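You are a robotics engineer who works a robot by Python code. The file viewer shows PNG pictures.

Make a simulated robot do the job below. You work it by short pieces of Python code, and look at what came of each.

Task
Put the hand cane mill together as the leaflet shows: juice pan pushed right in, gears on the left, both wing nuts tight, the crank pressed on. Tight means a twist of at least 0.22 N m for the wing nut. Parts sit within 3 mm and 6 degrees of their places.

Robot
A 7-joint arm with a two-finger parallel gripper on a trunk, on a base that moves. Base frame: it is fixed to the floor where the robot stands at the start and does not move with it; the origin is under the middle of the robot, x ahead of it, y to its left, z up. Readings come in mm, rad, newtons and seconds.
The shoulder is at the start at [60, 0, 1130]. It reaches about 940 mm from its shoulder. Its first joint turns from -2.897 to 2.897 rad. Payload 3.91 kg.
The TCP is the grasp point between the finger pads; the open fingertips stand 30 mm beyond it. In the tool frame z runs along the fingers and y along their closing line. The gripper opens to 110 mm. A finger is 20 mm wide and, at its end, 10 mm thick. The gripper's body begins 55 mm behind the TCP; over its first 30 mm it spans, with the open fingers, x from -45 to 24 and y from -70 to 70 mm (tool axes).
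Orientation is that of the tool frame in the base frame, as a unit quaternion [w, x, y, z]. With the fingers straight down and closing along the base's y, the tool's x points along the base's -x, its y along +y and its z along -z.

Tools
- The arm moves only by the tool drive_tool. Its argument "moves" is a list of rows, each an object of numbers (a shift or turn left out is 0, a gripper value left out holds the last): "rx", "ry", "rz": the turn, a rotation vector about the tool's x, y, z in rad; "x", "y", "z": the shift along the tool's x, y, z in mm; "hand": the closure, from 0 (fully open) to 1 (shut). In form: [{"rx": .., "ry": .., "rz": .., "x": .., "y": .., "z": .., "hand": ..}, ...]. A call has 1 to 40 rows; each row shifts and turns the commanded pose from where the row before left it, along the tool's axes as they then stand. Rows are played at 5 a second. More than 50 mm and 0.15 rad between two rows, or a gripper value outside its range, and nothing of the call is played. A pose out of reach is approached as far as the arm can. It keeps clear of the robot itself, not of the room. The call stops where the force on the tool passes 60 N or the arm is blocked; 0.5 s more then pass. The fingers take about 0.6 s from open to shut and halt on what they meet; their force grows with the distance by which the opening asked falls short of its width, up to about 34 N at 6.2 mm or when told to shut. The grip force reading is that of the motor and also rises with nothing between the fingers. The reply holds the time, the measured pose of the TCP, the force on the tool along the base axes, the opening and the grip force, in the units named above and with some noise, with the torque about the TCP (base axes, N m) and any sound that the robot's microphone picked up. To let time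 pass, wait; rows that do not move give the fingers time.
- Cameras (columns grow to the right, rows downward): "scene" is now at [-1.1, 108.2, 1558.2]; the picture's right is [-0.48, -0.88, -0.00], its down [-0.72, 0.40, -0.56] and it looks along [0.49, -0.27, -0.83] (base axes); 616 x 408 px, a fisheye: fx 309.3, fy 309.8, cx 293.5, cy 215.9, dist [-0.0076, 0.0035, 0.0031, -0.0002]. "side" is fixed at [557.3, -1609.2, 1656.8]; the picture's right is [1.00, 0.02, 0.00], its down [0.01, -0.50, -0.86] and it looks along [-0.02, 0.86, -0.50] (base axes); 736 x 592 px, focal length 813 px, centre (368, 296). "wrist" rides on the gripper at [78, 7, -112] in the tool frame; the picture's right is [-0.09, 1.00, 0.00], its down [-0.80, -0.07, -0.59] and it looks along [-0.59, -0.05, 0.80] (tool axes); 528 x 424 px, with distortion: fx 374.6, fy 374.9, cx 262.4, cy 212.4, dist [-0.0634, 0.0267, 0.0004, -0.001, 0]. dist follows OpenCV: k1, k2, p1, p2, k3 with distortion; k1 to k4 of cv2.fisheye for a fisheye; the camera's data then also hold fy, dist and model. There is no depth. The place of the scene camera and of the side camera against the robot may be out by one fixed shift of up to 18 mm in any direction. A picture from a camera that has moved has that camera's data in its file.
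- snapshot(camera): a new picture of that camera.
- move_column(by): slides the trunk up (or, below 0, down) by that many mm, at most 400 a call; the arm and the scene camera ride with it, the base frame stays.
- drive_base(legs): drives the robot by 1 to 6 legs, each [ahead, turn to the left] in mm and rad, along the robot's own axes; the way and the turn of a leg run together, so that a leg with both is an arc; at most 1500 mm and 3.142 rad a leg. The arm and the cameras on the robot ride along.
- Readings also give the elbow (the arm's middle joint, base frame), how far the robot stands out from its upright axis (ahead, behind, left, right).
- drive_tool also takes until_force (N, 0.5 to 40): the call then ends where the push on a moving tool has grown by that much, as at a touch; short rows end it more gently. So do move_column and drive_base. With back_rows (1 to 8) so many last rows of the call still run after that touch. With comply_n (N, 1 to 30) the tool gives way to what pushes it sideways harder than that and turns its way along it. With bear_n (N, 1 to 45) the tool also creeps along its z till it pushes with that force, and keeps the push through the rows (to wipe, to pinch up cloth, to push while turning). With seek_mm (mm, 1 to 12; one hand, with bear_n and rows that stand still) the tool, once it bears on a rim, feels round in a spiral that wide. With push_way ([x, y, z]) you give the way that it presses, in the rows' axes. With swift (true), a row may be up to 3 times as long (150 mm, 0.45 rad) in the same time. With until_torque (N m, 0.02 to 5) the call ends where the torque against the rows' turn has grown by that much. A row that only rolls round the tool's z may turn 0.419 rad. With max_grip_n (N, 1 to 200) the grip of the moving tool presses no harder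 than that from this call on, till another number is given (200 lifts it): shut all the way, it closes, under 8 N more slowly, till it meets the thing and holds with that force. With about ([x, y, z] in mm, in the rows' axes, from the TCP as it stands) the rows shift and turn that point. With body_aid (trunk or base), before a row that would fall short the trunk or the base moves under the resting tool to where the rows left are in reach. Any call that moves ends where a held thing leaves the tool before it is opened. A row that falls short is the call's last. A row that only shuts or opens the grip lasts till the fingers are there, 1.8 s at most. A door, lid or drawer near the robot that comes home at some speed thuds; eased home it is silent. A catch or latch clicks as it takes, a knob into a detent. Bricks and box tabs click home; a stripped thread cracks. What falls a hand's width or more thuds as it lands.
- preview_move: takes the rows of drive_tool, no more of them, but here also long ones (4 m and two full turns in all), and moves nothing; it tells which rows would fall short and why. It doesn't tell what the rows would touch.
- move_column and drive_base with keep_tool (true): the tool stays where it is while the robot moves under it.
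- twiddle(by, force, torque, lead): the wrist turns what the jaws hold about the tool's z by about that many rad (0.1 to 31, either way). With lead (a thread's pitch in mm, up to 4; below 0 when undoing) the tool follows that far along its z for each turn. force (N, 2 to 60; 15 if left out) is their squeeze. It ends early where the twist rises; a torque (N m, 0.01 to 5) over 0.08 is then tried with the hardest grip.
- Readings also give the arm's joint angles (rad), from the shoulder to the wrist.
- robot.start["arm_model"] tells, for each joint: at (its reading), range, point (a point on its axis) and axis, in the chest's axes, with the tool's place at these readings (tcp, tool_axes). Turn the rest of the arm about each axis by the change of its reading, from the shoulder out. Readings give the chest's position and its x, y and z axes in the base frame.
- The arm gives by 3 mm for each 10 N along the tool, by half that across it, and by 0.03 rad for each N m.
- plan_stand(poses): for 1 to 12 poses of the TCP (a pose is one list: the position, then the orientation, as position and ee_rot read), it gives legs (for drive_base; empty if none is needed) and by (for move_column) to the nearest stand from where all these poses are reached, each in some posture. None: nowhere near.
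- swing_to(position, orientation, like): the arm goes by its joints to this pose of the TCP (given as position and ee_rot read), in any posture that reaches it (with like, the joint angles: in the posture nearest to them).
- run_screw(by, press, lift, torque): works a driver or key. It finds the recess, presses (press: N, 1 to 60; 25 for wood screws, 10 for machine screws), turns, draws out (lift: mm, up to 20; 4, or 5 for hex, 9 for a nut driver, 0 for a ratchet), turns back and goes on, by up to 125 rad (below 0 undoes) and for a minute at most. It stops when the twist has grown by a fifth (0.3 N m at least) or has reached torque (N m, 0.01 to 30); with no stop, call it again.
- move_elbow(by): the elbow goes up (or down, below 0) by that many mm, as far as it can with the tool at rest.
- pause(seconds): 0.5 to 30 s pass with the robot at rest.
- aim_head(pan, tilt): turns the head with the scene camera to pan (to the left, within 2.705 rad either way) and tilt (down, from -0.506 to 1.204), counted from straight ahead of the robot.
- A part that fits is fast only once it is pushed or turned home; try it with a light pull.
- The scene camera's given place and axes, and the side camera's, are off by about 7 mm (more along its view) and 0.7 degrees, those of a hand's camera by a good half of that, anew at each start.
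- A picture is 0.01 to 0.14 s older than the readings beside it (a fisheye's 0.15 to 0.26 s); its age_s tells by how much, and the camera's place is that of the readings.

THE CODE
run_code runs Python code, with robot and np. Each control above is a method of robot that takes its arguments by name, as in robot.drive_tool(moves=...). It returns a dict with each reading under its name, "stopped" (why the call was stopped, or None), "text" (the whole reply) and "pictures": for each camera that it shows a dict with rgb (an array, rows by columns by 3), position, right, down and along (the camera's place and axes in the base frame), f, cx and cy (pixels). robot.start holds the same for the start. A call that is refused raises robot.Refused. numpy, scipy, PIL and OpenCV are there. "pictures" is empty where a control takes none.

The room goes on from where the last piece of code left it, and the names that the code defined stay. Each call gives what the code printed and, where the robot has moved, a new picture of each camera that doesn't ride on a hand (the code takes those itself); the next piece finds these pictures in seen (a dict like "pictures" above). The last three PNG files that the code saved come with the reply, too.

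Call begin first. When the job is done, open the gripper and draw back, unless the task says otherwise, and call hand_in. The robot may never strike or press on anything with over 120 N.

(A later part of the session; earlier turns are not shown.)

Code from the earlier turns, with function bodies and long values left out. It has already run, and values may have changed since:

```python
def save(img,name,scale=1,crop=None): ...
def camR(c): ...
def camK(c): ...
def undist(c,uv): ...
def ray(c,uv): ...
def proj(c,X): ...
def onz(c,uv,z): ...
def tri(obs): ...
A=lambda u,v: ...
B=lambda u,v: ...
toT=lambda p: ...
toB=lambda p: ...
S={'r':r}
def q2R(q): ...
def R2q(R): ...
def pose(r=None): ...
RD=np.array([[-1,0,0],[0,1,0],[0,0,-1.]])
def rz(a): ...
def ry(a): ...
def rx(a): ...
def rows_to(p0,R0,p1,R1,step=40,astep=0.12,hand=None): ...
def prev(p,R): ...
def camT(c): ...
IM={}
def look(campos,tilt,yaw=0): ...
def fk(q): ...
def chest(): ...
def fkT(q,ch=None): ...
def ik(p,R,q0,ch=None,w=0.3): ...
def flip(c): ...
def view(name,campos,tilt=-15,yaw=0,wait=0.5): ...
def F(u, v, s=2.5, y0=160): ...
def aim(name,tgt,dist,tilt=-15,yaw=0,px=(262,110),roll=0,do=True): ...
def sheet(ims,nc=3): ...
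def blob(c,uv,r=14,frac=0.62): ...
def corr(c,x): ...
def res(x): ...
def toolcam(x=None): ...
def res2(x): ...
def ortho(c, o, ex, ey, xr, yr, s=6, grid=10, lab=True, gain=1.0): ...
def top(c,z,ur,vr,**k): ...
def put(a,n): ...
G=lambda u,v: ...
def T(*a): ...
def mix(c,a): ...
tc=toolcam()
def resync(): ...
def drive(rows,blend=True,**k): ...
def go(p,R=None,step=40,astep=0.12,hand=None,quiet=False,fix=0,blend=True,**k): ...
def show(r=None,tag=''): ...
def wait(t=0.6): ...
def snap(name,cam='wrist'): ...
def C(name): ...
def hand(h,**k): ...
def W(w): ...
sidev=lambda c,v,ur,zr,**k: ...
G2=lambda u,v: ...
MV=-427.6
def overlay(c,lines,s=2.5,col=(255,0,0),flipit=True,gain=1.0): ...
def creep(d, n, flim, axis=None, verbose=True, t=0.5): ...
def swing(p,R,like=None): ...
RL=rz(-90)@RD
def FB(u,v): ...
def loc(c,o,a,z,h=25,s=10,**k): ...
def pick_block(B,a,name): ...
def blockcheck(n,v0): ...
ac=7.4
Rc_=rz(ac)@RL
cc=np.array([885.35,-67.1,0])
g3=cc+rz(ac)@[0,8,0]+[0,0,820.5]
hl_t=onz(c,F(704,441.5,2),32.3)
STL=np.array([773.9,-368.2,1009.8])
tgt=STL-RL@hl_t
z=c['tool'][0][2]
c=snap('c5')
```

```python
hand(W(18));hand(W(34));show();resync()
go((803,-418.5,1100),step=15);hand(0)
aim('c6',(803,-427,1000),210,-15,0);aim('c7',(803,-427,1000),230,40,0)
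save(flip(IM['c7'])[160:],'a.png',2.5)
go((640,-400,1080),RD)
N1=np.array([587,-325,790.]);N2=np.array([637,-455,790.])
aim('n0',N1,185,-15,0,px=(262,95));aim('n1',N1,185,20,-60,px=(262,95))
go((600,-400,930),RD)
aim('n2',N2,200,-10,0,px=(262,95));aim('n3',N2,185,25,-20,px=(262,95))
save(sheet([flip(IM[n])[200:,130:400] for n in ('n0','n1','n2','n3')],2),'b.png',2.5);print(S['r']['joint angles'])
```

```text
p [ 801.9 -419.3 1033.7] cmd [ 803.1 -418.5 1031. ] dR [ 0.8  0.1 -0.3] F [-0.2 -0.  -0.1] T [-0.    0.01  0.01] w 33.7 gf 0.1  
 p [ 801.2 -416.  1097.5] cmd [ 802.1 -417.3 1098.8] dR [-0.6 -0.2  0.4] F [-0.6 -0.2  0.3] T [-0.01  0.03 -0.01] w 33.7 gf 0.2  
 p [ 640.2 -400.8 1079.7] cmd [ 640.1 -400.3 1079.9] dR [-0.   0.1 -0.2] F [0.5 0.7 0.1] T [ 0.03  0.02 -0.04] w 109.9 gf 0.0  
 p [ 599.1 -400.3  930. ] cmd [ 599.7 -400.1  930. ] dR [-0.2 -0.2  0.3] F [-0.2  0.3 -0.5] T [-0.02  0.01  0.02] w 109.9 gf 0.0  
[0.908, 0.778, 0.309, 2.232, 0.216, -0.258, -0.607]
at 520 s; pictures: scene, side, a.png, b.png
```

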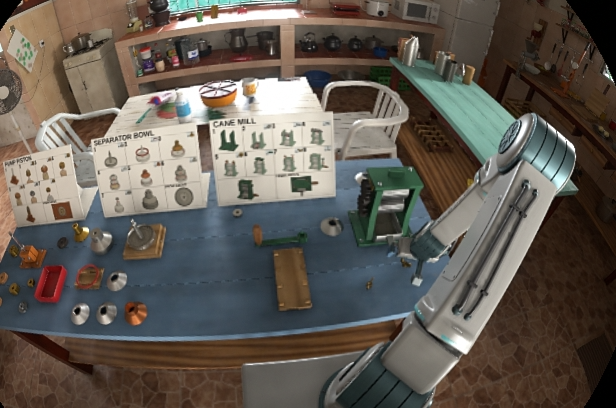

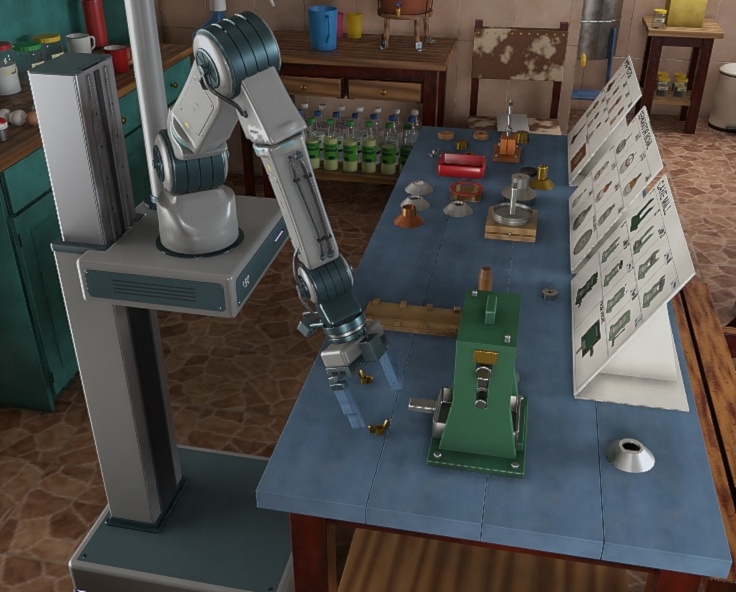

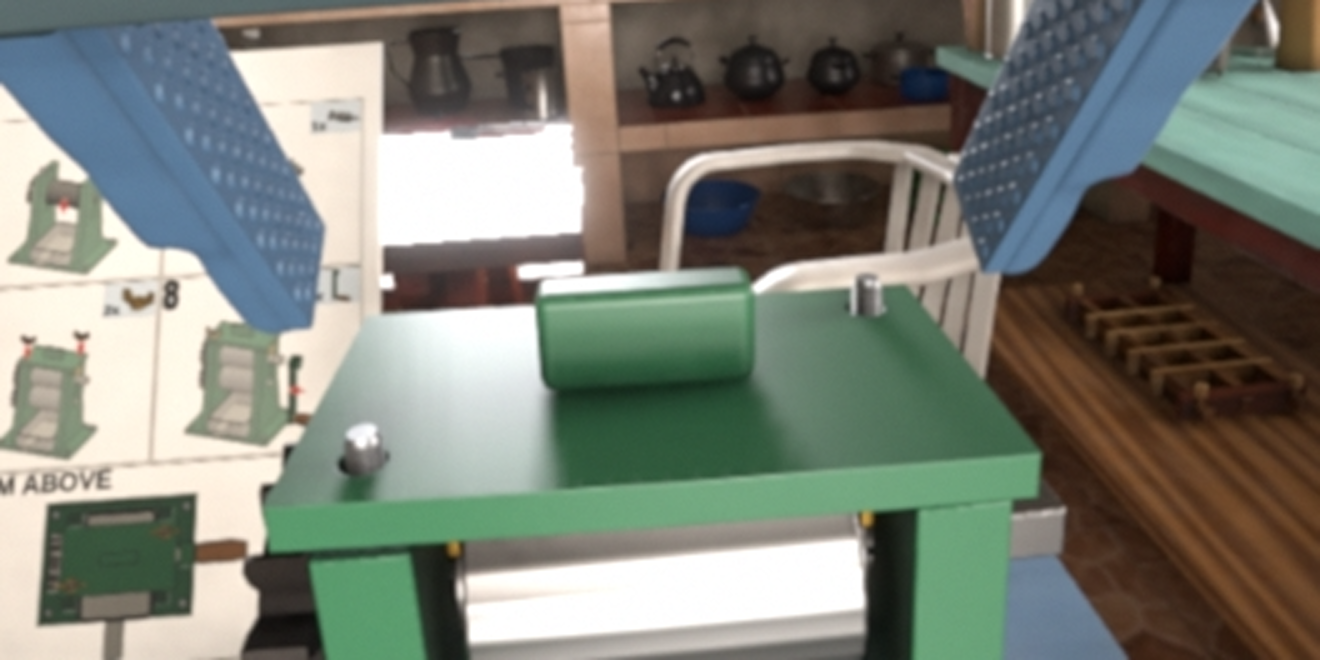

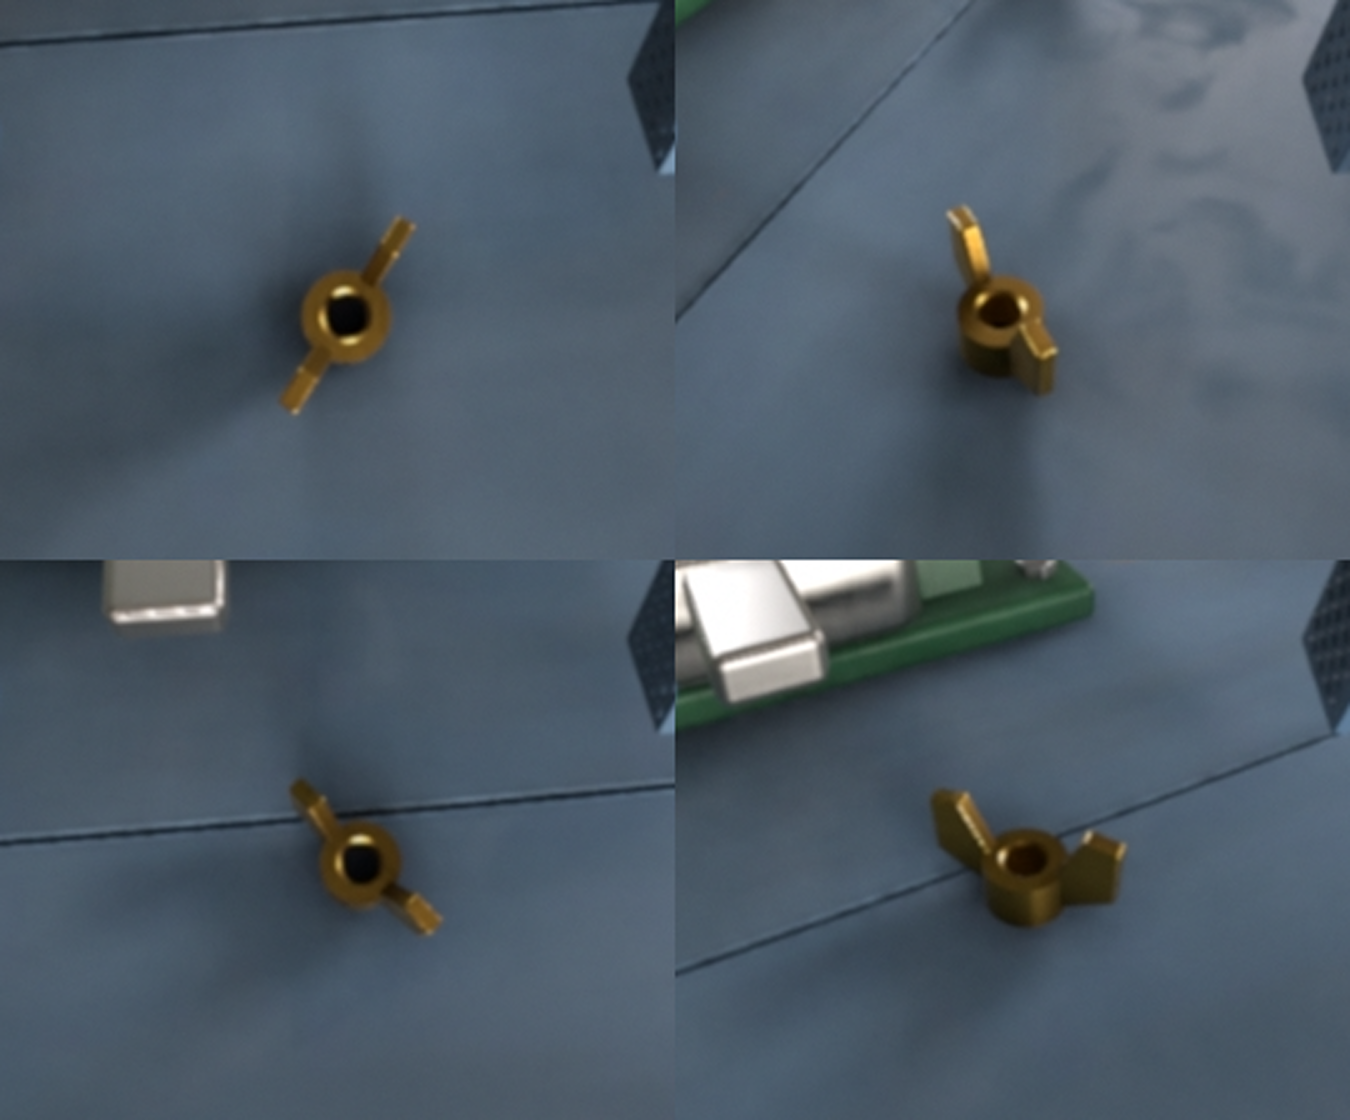

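```python
put(np.vstack([ortho(C('c7'),(760.5,0,0),(0,1,0),(0,0,1),(-340,-515),(975,1030),s=7,gain=1.3,grid=5),top(C('c6'),1001,(755,850),(-515,-340),s=7,gain=1.3)]),'a.png')
print('N1 top',T(('n0',FB(346,315)),('n1',FB(1001,307))),T(('n0',FB(407,220)),('n1',FB(955,208))),T(('n0',FB(288,408)),('n1',FB(1046,352))))
print('N2 top',T(('n2',FB(360,860)),('n3',FB(1025,857))),T(('n2',FB(298,786)),('n3',FB(938,793))),T(('n2',FB(434,928)),('n3',FB(1121,846))))
```

```text
N1 top (array([ 588.5, -329.4,  789.7]), [0.4, 0.4]) (array([ 604.2, -341.7,  798.4]), [0.9, 0.8]) (array([ 573.3, -317.3,  798.9]), [1.4, 1.4])
N2 top (array([ 641.2, -462.3,  790.6]), [0.0, 0.0]) (array([ 655. , -450.6,  800.5]), [0.3, 0.3]) (array([ 625.6, -474.2,  801.8]), [0.2, 0.2])
at 520 s; pictures: a.png
```

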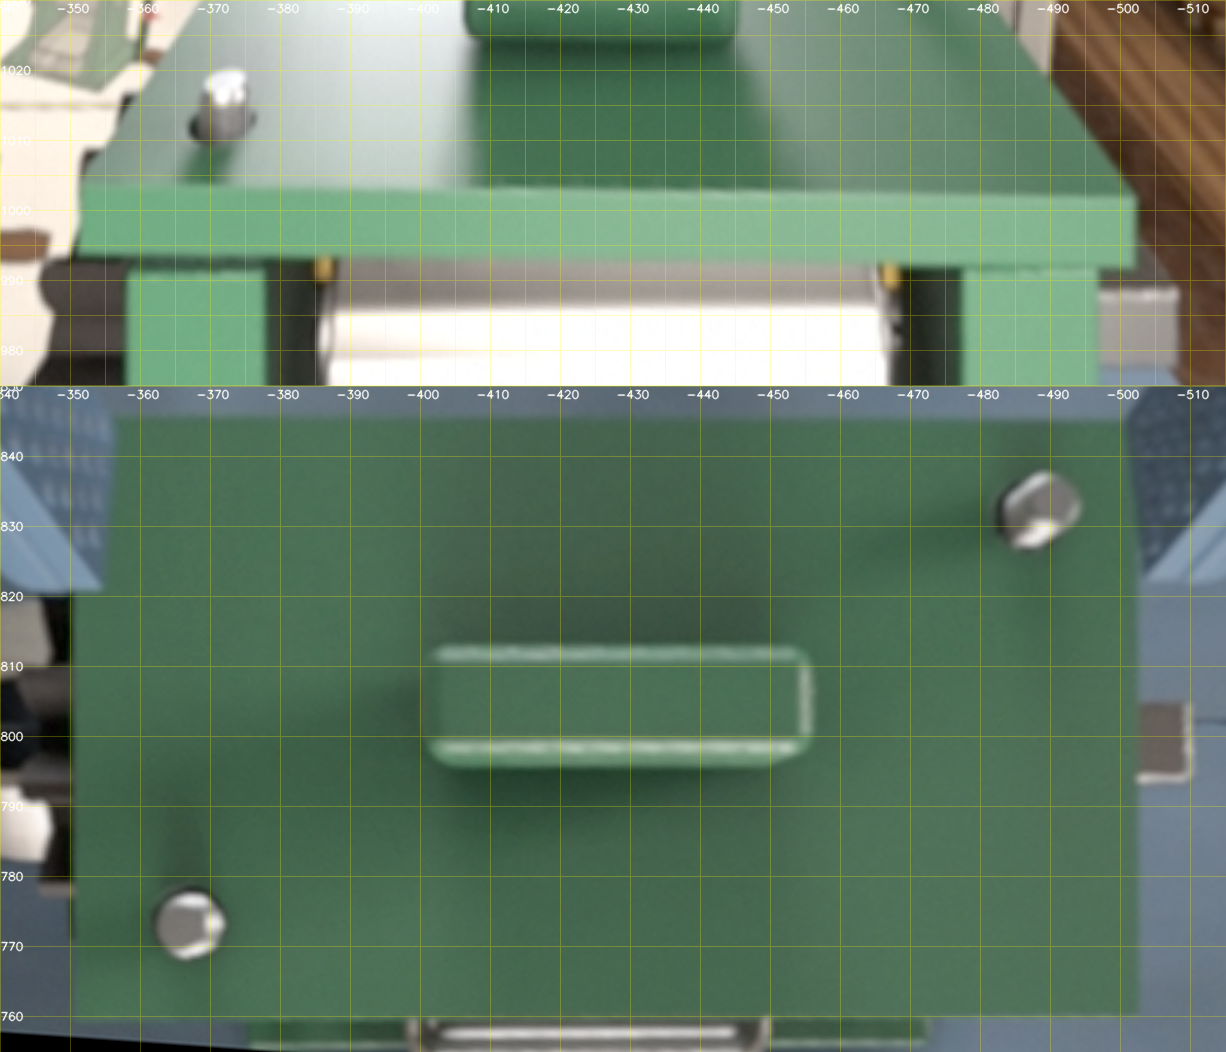

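```python
go((600,-380,1000),RD)
go((680,-220,1080),RL)
p,R=aim('',(803,-350,975),215,55,-90,px=(262,110),do=False);print(p,ik(p,R,[-0.8,0.9,-0.5,1.5,0,1.2,2.3]))
aim('l2',(803,-350,975),215,55,-90,px=(262,110));show();print(S['r']['joint angles'])
save(flip(IM['l2'])[160:],'a.png',2.5)
put(np.hstack([sidev(C('l2'),v,(750,856),(880,1020),s=6,gain=1.6,grid=5) for v in (MV+91.5,-355)]),'b.png')
```

```text
p [ 599.1 -382.  1000.6] cmd [ 599.7 -380.7 1000.2] dR [-0.1  0.1 -0.2] F [ 0.4 -0.   0.1] T [ 0.   -0.02 -0.02] w 109.9 gf 0.1  
 p [ 679.8 -219.  1078.8] cmd [ 679.9 -219.7 1079.6] dR [-0.1 -0.2 -0. ] F [ 1.  -0.4  0.1] T [ 0.05 -0.    0.03] w 109.9 gf 0.0  
[ 803.119 -277.069 1027.211] (array([-0.646,  0.936, -0.747,  1.583, -0.467,  0.948,  1.978]), np.float64(0.00021420281460828784))
 p [ 801.8 -275.2 1027. ] cmd [ 802.7 -276.6 1027.2] dR [-0.   0.3  0.5] F [-0.2  0.1 -0.1] T [-0.02  0.01  0.02] w 109.9 gf 0.2  
[-0.646, 0.93, -0.737, 1.588, -0.48, 0.949, 1.983]
at 528 s; pictures: scene, side, a.png, b.png
```

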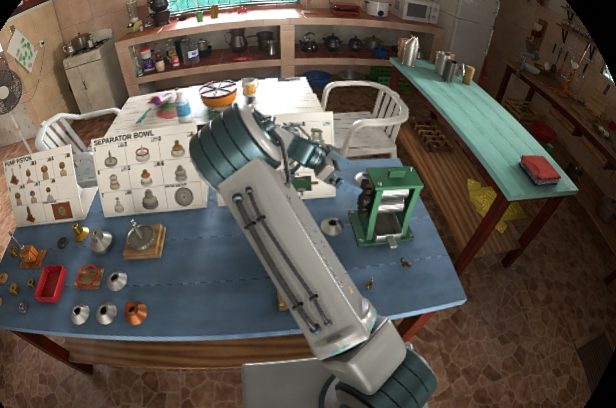

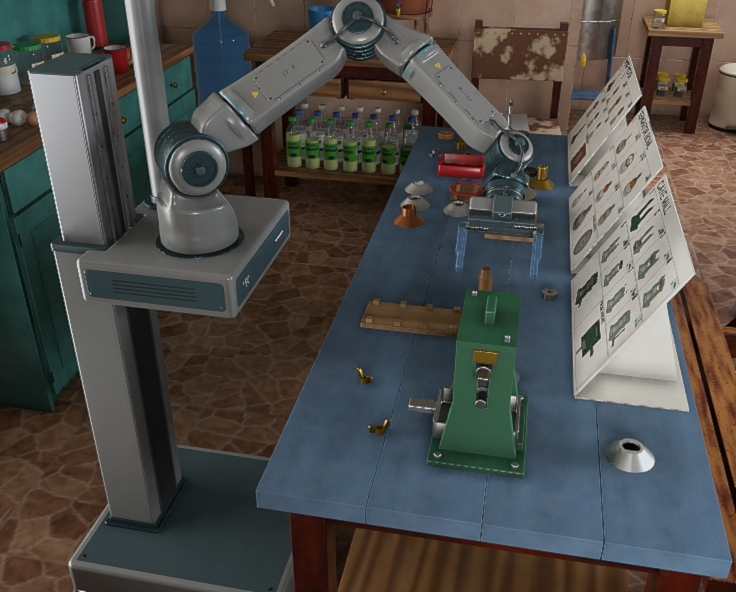

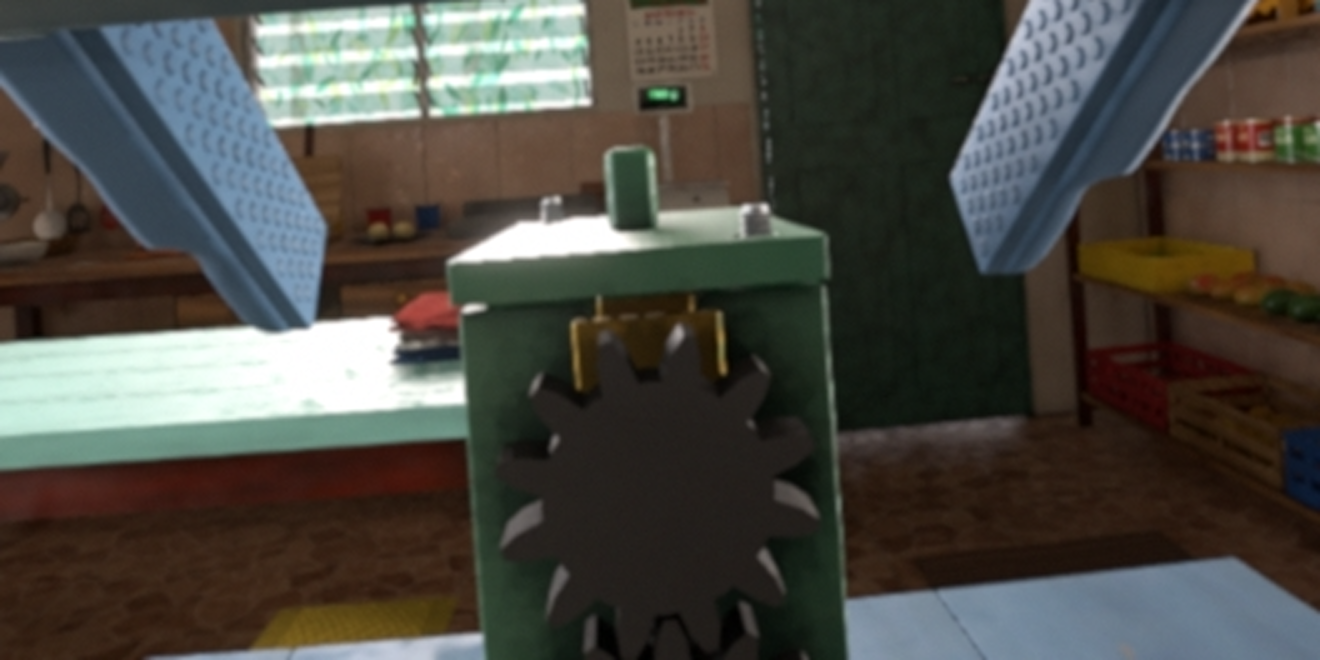

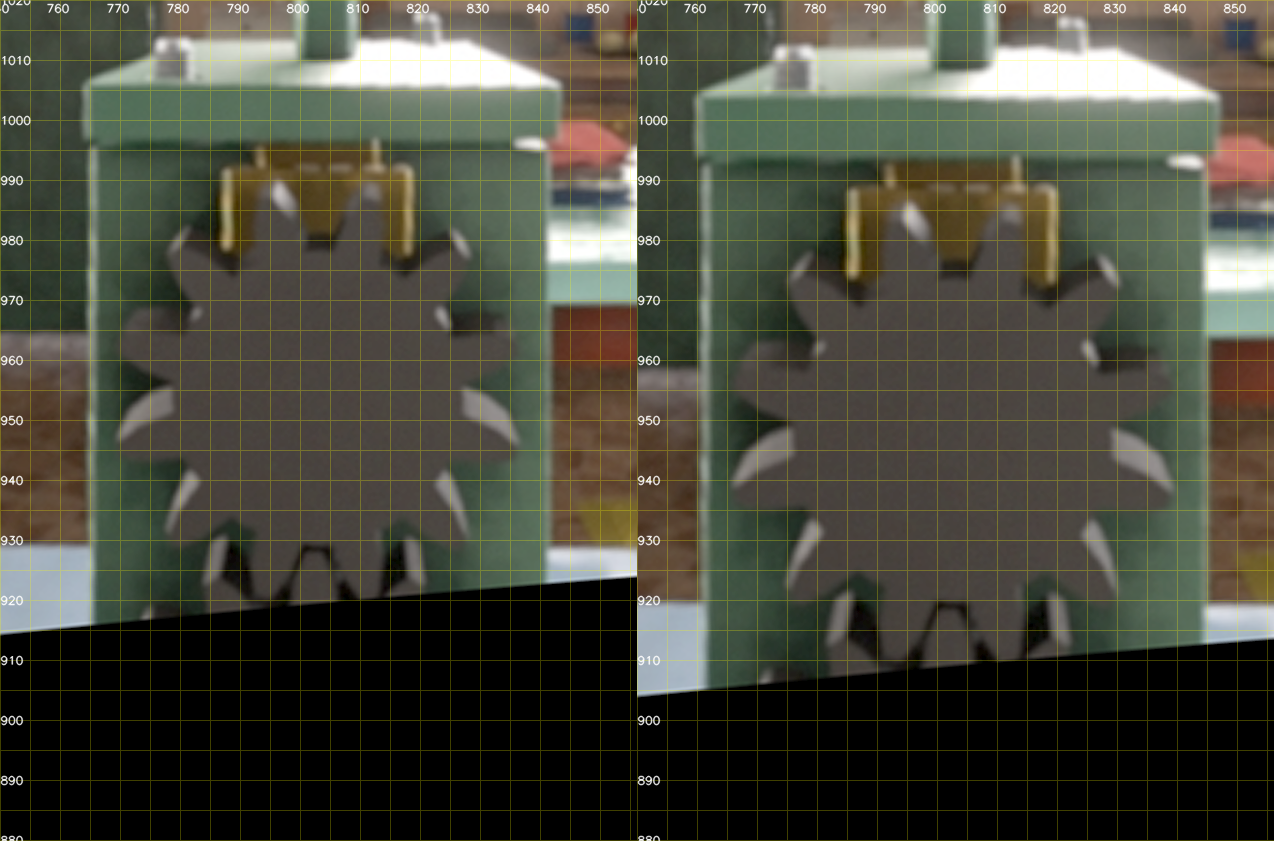

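```python
go((790,-250,1090),RL)
go((803,-372,1070),RD,hand=1.0,max_grip_n=10);show()
go((803,-372,1038),step=10,fix=1);wait();snap('pr0')
creep([0,0,-1.2],14,22)
snap('pr1')
go((803,-372,1038),step=4,blend=False);wait();snap('pr2')
put(np.hstack([ortho(C(n),(774,0,0),(0,1,0),(0,0,1),(-350,-390),(990,1020),s=11,gain=1.3,grid=5) for n in ('pr0','pr1','pr2')]),'a.png')
```

```text
p [ 789.8 -249.4 1090.2] cmd [ 789.9 -249.8 1090.1] dR [ 0.3 -0.1  0.3] F [0.5 0.7 0.1] T [0.01 0.02 0.04] w 109.9 gf 0.1  
 p [ 802.5 -370.9 1069.7] cmd [ 802.8 -371.6 1069.9] dR [-0.2  0.1 -0. ] F [ 1.  -0.7  0.2] T [-0.02  0.01  0.  ] w 62.3 gf 0.1  
 p [ 802.5 -370.9 1069.7] cmd [ 802.8 -371.6 1069.9] dR [-0.2  0.1 -0. ] F [ 1.  -0.7  0.2] T [-0.02  0.01  0.  ] w 62.3 gf 0.1  
!! tracking off by [-1.6 -3.6 18.4]
!! tracking off by [-0.7 -6.6 18.5]
 p [ 802.3 -378.6 1056.5] cmd [ 802.9 -373.3 1041.7] dR [-2.2 -0.8 -0. ] F [ -1.8 -10.8  43.2] T [-1.36  0.15  0.12] w 36.7 gf 6.6  
 cmd [ 802.9 -373.3 1040.5] p [ 802.4 -378.6 1056.5] F [ -2.2 -11.5  44.4] T [-1.39  0.12  0.11] 
 cmd [ 802.9 -373.3 1039.3] p [ 802.4 -378.6 1056.4] F [ -1.8 -11.4  45. ] T [-1.48  0.16  0.05] 
 cmd [ 802.9 -373.3 1038.1] p [ 802.4 -378.5 1056.4] F [ -2.  -10.9  47.6] T [-1.47  0.17  0.08] 
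 cmd [ 802.9 -373.3 1036.9] p [ 802.4 -378.5 1056.3] F [ -1.9 -10.8  49.5] T [-1.52  0.17  0.12] 
 cmd [ 802.9 -373.3 1035.7] p [ 802.4 -378.4 1056.3] F [ -1.7 -10.6  51.3] T [-1.6   0.16  0.1 ] 
 cmd [ 802.9 -373.3 1034.5] p [ 802.4 -378.4 1056.2] F [ -2.1 -10.1  53. ] T [-1.59  0.19  0.02] 
 cmd [ 802.9 -373.3 1033.3] p [ 802.3 -378.3 1056.1] F [ -2.  -10.4  54.2] T [-1.66  0.2   0.06] 
 cmd [ 802.9 -373.3 1032.1] p [ 802.3 -378.3 1056.1] F [ -1.8 -10.2  56.5] T [-1.7   0.2   0.06] 
 cmd [ 808.5 -377.2 1055.2] p [ 808.3 -377.7 1055.4] F [2.8 2.4 7.2] T [-0.11 -0.01  0.09] 
 cmd [ 808.5 -377.2 1054. ] p [ 808.2 -379.5 1057.5] F [ 4.  -0.3 12.2] T [-0.26 -0.06 -0.02] 
 cmd [ 808.5 -377.2 1052.8] p [ 808.2 -379.3 1057.5] F [ 3.5 -1.3 15.3] T [-0.43 -0.03  0.05] 
 cmd [ 808.5 -377.2 1051.6] p [ 808.2 -379.3 1057.4] F [ 3.6 -1.4 17. ] T [-0.48 -0.01  0.03] 
 cmd [ 808.5 -377.2 1050.4] p [ 808.2 -379.2 1057.3] F [ 3.2 -0.7 20.7] T [-0.51  0.02  0.04] 
 cmd [ 808.5 -377.2 1049.2] p [ 808.2 -379.2 1057.3] F [ 2.9 -0.5 22.3] T [-0.64  0.02  0.03] 
 p [ 808.9 -377.  1056.1] cmd [ 803. -372. 1038.] dR [-1.7 -1.2  0.1] F [13.9 -6.5 40.3] T [-1.29 -0.16  0.15] w 37.8 gf 3.8  ['stops so far: 1, the hardest at 61 N']
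at 552 s; hardest force stop 61 N; pictures: scene, side, a.png
```

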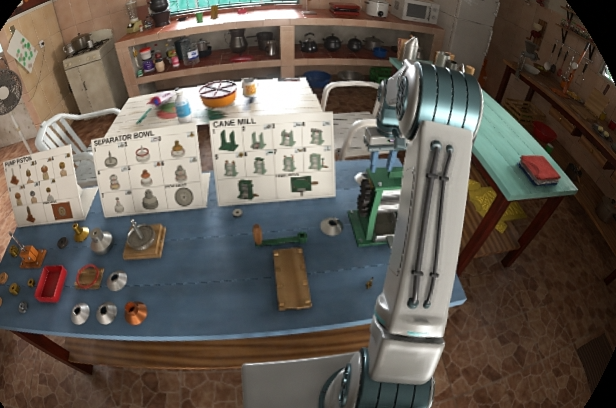

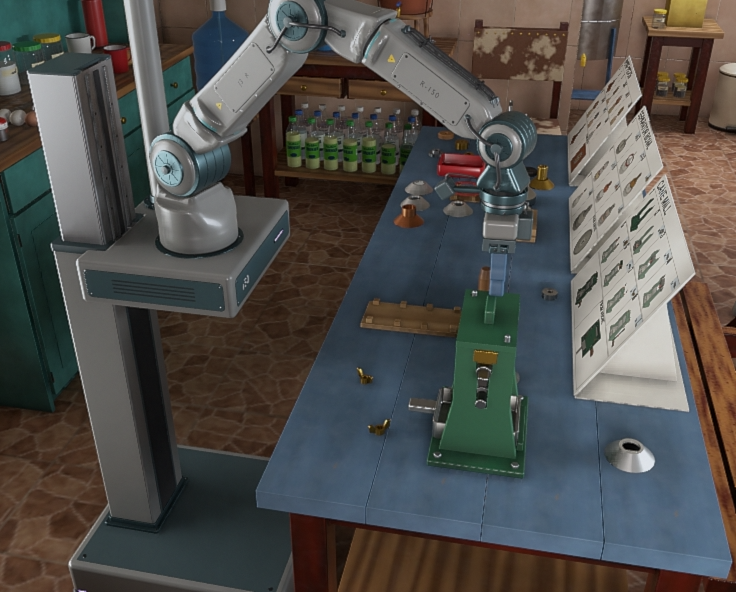

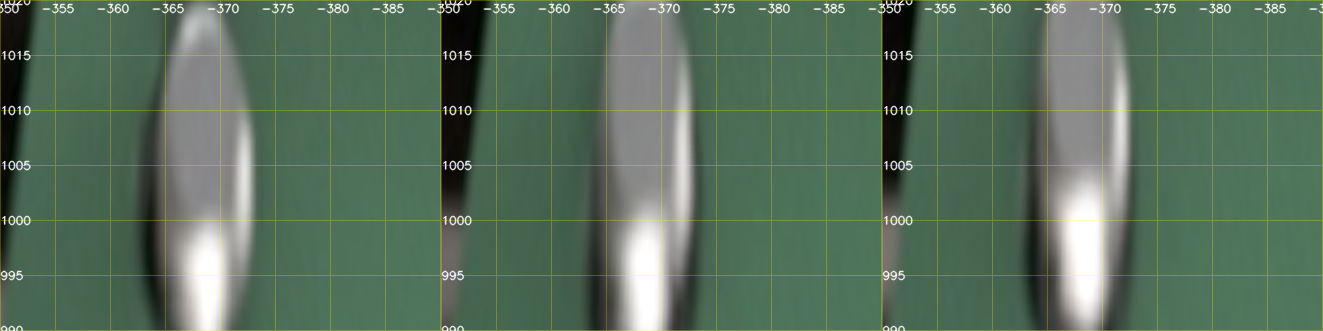

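```python
go((803,-372,1085),step=10,blend=False);resync();hand(0,max_grip_n=200);show()
aim('c8',(803,-427,1000),230,40,0)
put(np.vstack([ortho(C(n),(760.5,0,0),(0,1,0),(0,0,1),(-340,-515),(975,1030),s=7,gain=1.3,grid=5) for n in ('c7','c8')]),'a.png')
```

```text
p [ 803.  -374.2 1083.2] cmd [ 803. -372. 1085.] dR [ 0.8  0.3 -0.2] F [-0.   0.1 -0.6] T [-0.01 -0.   -0.04] w 36.2 gf 0.1  ['stops so far: 1, the hardest at 61 N']
 p [ 802.8 -373.9 1083.7] cmd [ 803.  -374.2 1083.2] dR [ 0.8  0.3 -0.2] F [-0.2  0.2 -0.2] T [0.02 0.02 0.02] w 110.0 gf 0.0  ['stops so far: 1, the hardest at 61 N']
at 557 s; pictures: scene, side, a.png
```

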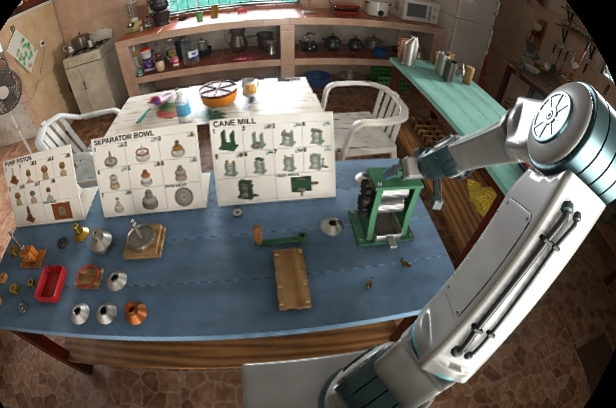

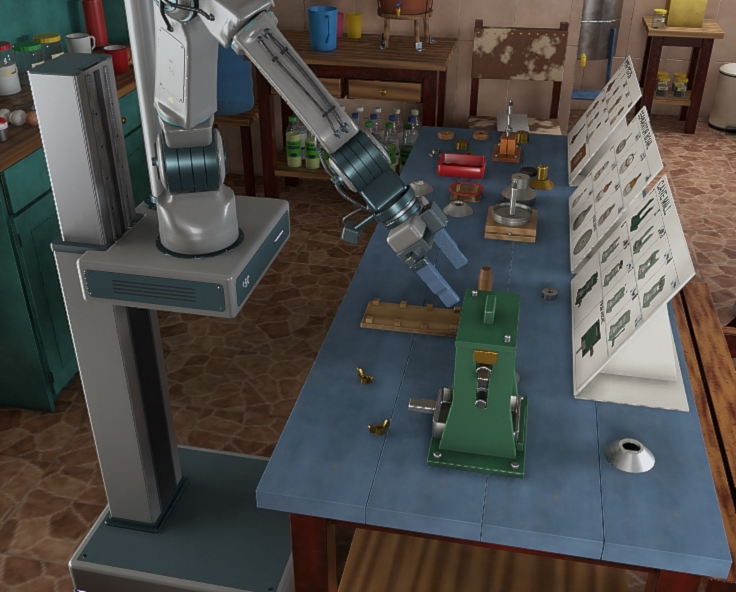

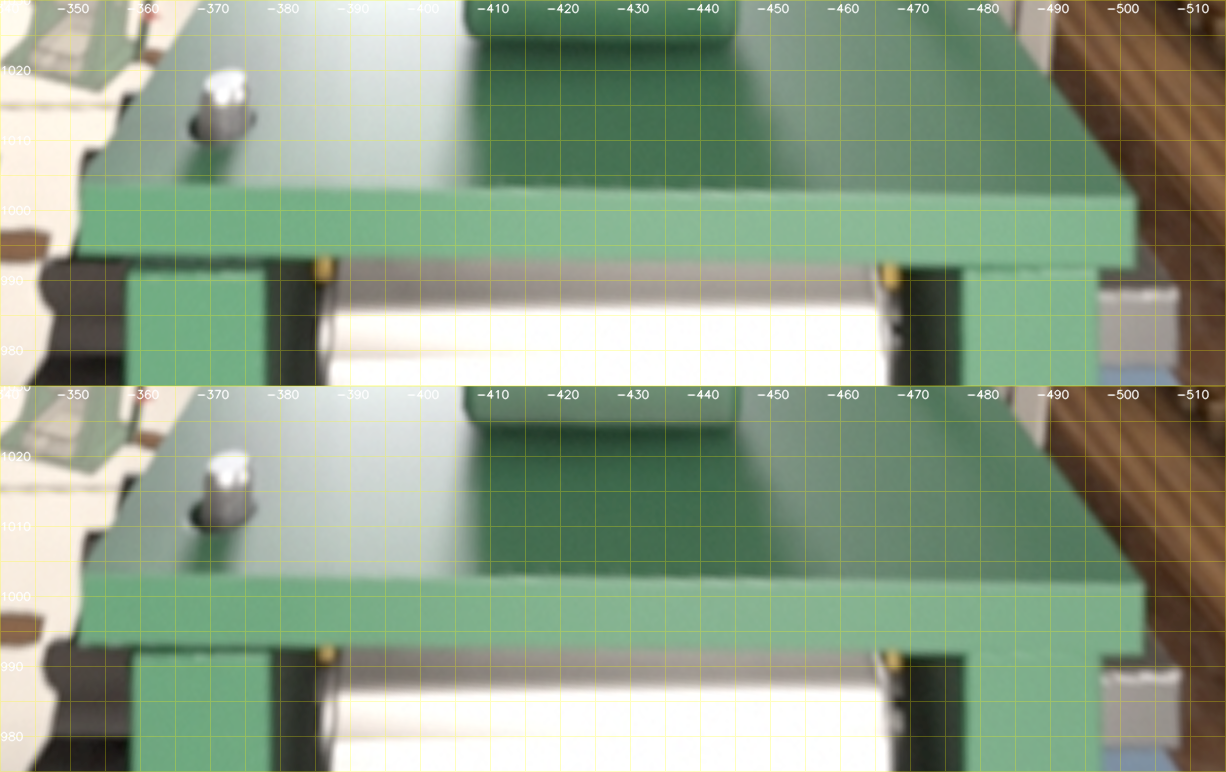

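```python
p,R=aim('',(790,-427,965),200,60,0,px=(262,110),do=False);print(p,ik(p,R,S['r']['joint angles']))
go((690,-427,1090),quiet=True)
aim('c9',(790,-427,965),215,62,0,px=(262,110));show();print(S['r']['joint angles'])
save(flip(IM['c9'])[160:],'a.png',2.5)
put(ortho(C('c9'),(790,0,0),(0,1,0),(0,0,1),(-330,-535),(885,1015),s=6.5,gain=1.3,grid=5),'b.png')
```

```text
[ 727.606 -427.378 1008.329] (array([ 1.543,  1.004,  1.129,  2.246,  0.048, -0.418, -1.098]), np.float64(0.0007156810009647798))
 p [ 711.9 -426.  1006.6] cmd [ 711.5 -426.5 1007.6] dR [0.1 0.1 0.1] F [0.  0.2 0.1] T [0.   0.   0.02] w 110.0 gf 0.0  ['stops so far: 1, the hardest at 61 N']
[1.667, 1.196, 1.267, 2.293, 0.272, -0.473, -1.489]
at 560 s; pictures: scene, side, a.png, b.png
```

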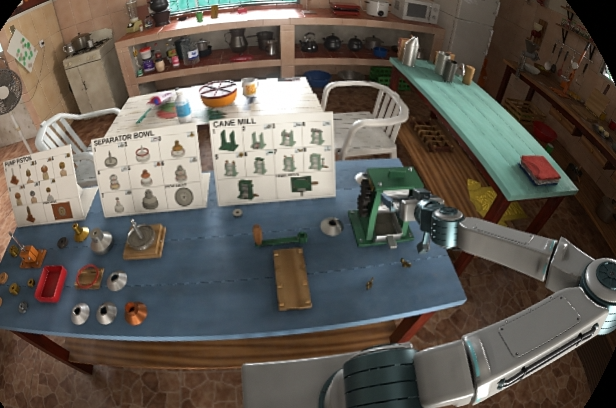

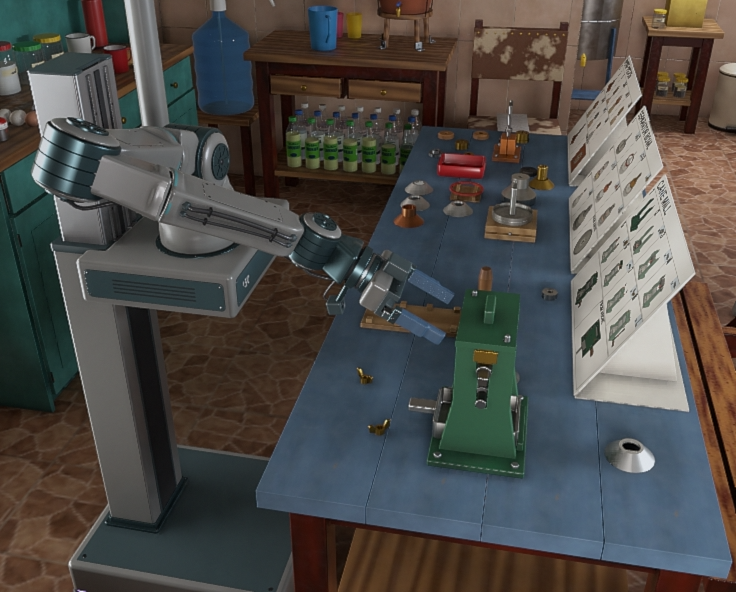

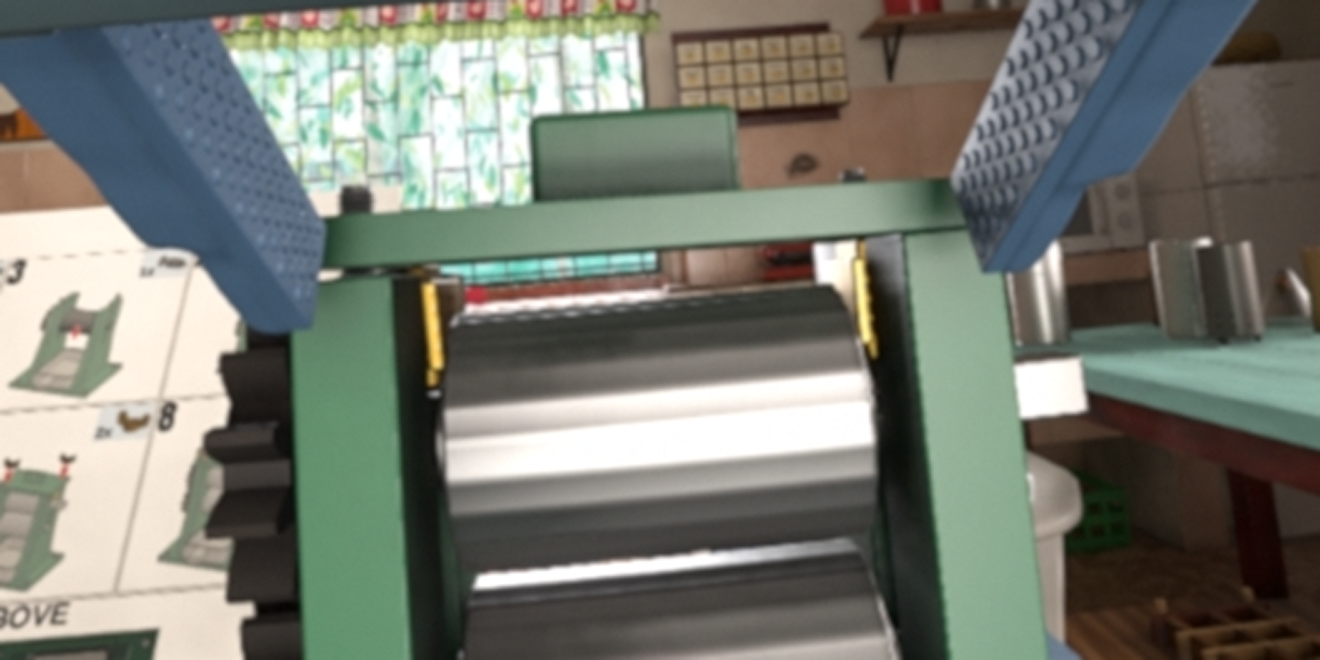

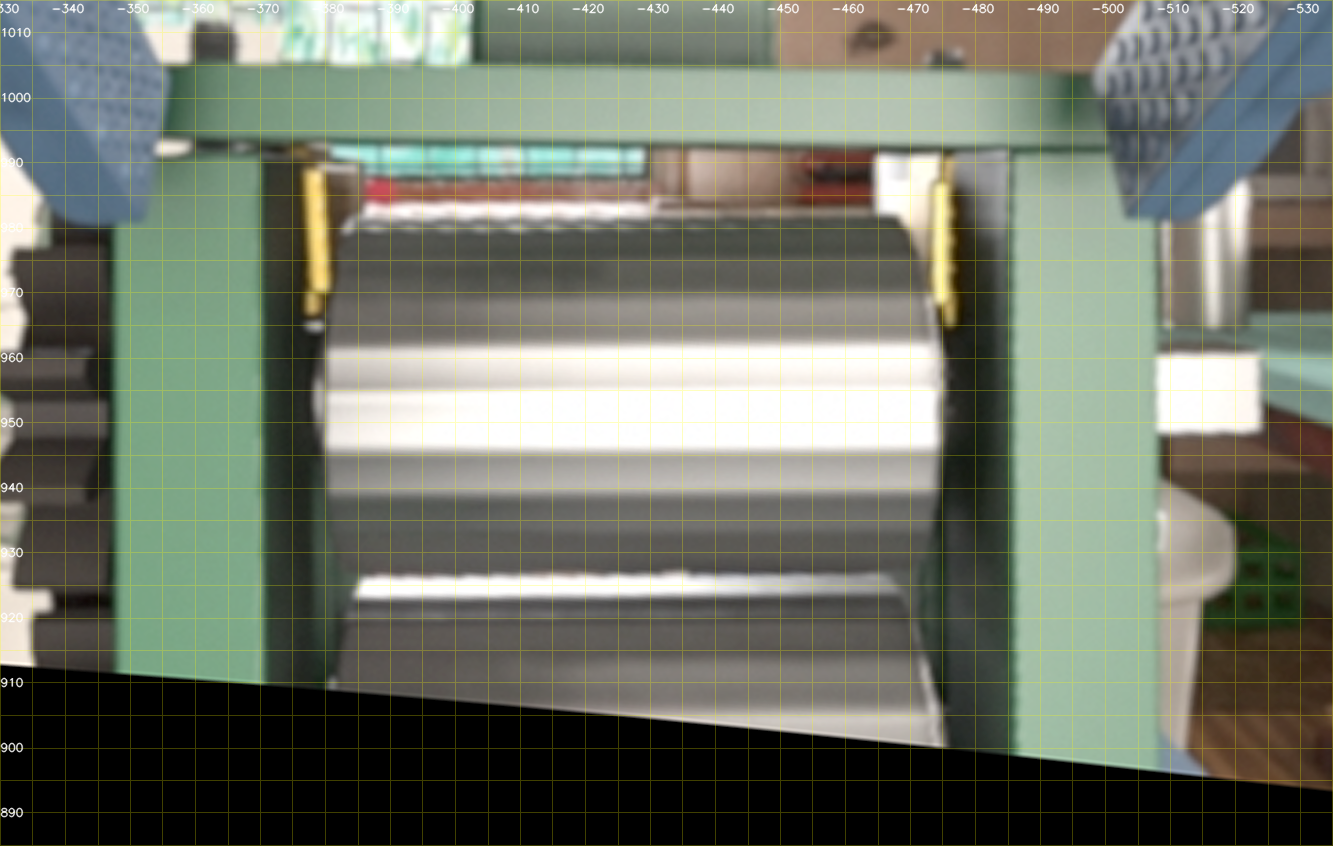

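```python
c=C('c9');print(c['position'])
fv=lambda u,vr,zr,**k: ortho(c,(u,0,0),(0,1,0),(0,0,1),vr,zr,**k)
put(np.hstack([fv(786,(-362,-392),(950,1000),s=18,gain=1.5,grid=5),fv(786,(-463,-493),(950,1000),s=18,gain=1.5,grid=5)]),'a.png')
put(fv(803,(-340,-535),(905,1000),s=6.5,gain=1.3,grid=5),'b.png')
put(sidev(C('b4'),-561,(545,595),(772,815),s=14,gain=1.5,grid=5),'c.png')
```

```text
[ 578.684 -421.023  989.897]
at 560 s; pictures: a.png, b.png, c.png
```

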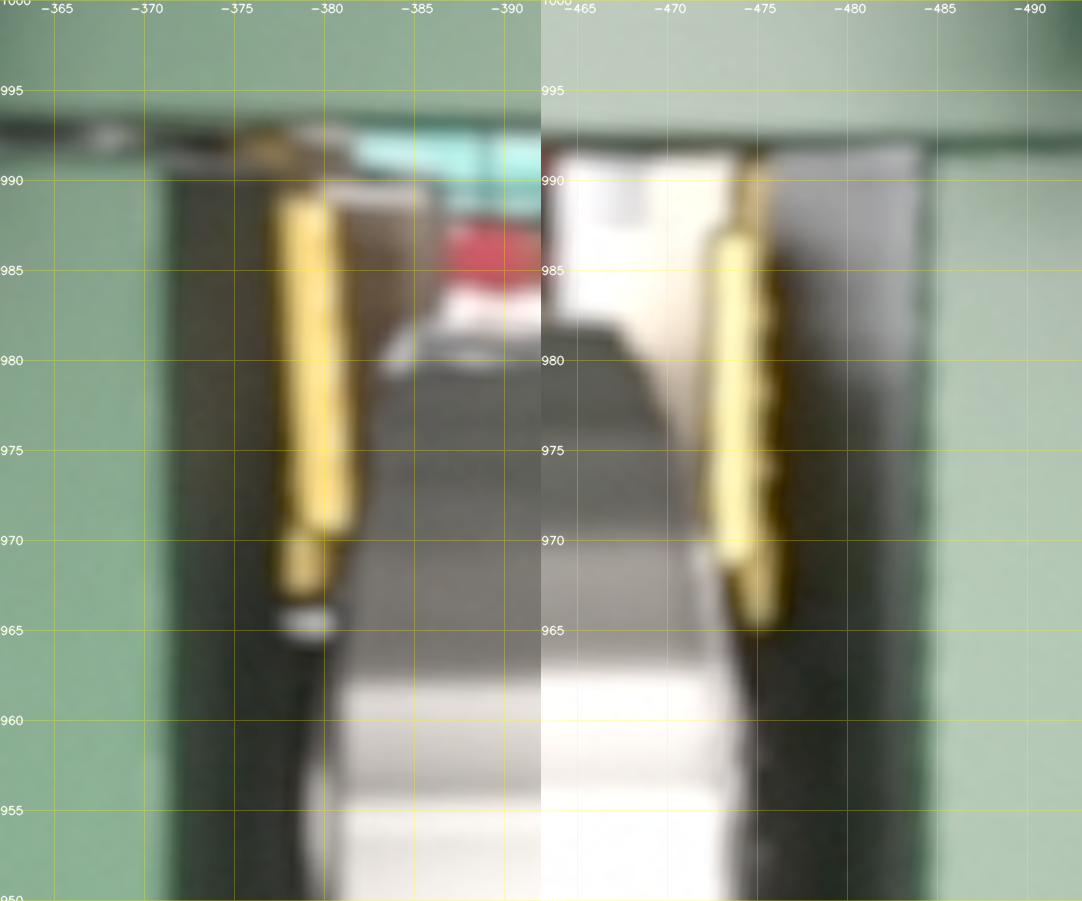

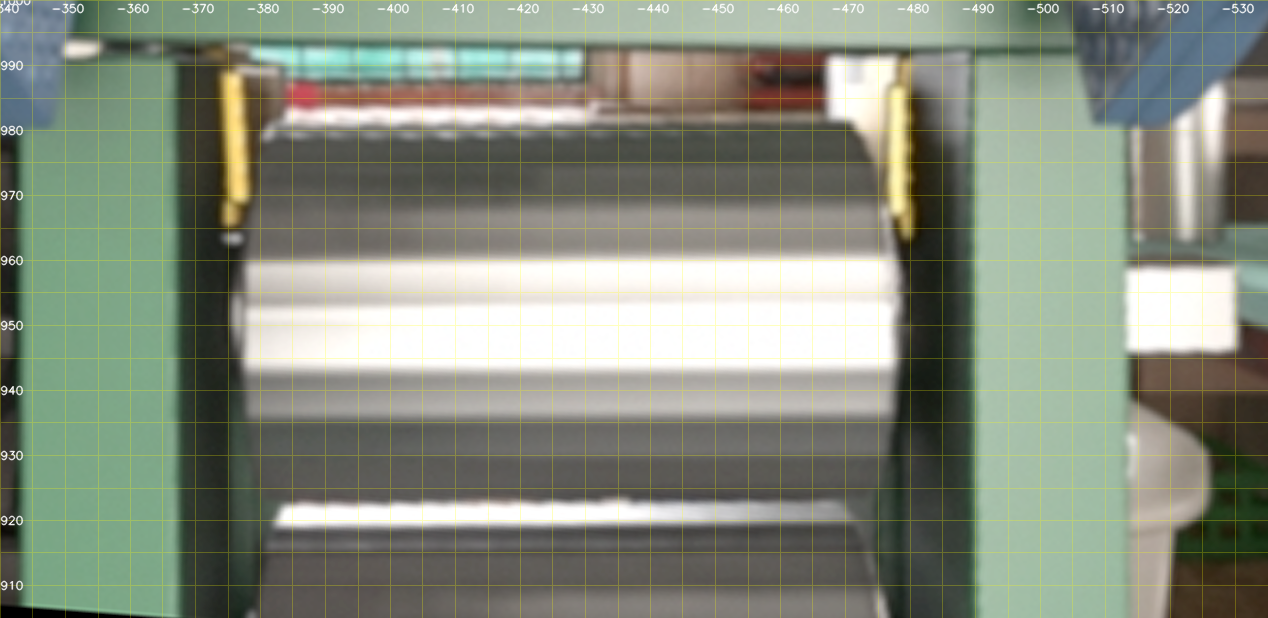

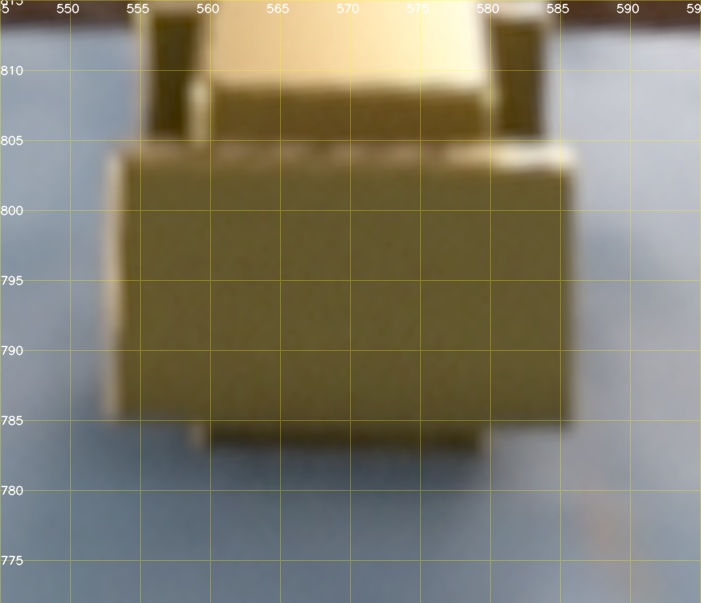

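```python
go((690,-427,1090),ry(-30)@RD,quiet=True);go((720,-250,1110),RD,quiet=True);print(S['r']['joint angles'])
hand(1.0,max_grip_n=200);wait(1);show()
go((780,-230,1090),RL)
R55=rz(-90)@ry(-55)@RD
go((803,-260,1000),R55);go((803,-293,960.5),R55,step=15,until_force=4);wait();snap('ng0');print(S['r']['joint angles'])
save(flip(IM['ng0'])[160:],'a.png',2)
```

```text
[0.218, 0.351, 0.143, 1.798, -0.065, 0.997, -0.054]
 p [ 718.5 -251.1 1109.4] cmd [ 719.5 -250.4 1109.8] dR [-0.3 -0.1 -0.3] F [-0.  -0.2  0.2] T [-0.03 -0.02 -0.01] w 0.0 gf 20.6  ['stops so far: 1, the hardest at 61 N']
 p [ 780.2 -230.5 1089.8] cmd [ 780.1 -230.2 1089.9] dR [-0.1  0.4 -0. ] F [-0.2 -0.2  1.1] T [-0.01  0.02  0.  ] w 0.0 gf 19.9  ['stops so far: 1, the hardest at 61 N']
 p [ 803.2 -258.6 1000.7] cmd [ 803.1 -259.5 1000.2] dR [-0.3  0.3 -0.1] F [0.4 0.6 0. ] T [-0.02  0.01 -0.02] w 0.0 gf 20.6  ['stops so far: 1, the hardest at 61 N']
 p [ 801.4 -289.4  959.7] cmd [ 802.6 -292.1  960.3] dR [-0.3 -0.1  0.2] F [0.2 0.4 0.4] T [-0.02 -0.02  0.01] w 0.0 gf 20.1  ['stops so far: 1, the hardest at 61 N']
[-0.517, 0.995, -0.565, 1.592, -0.641, 0.899, 2.176]
at 573 s; pictures: scene, side, a.png
```

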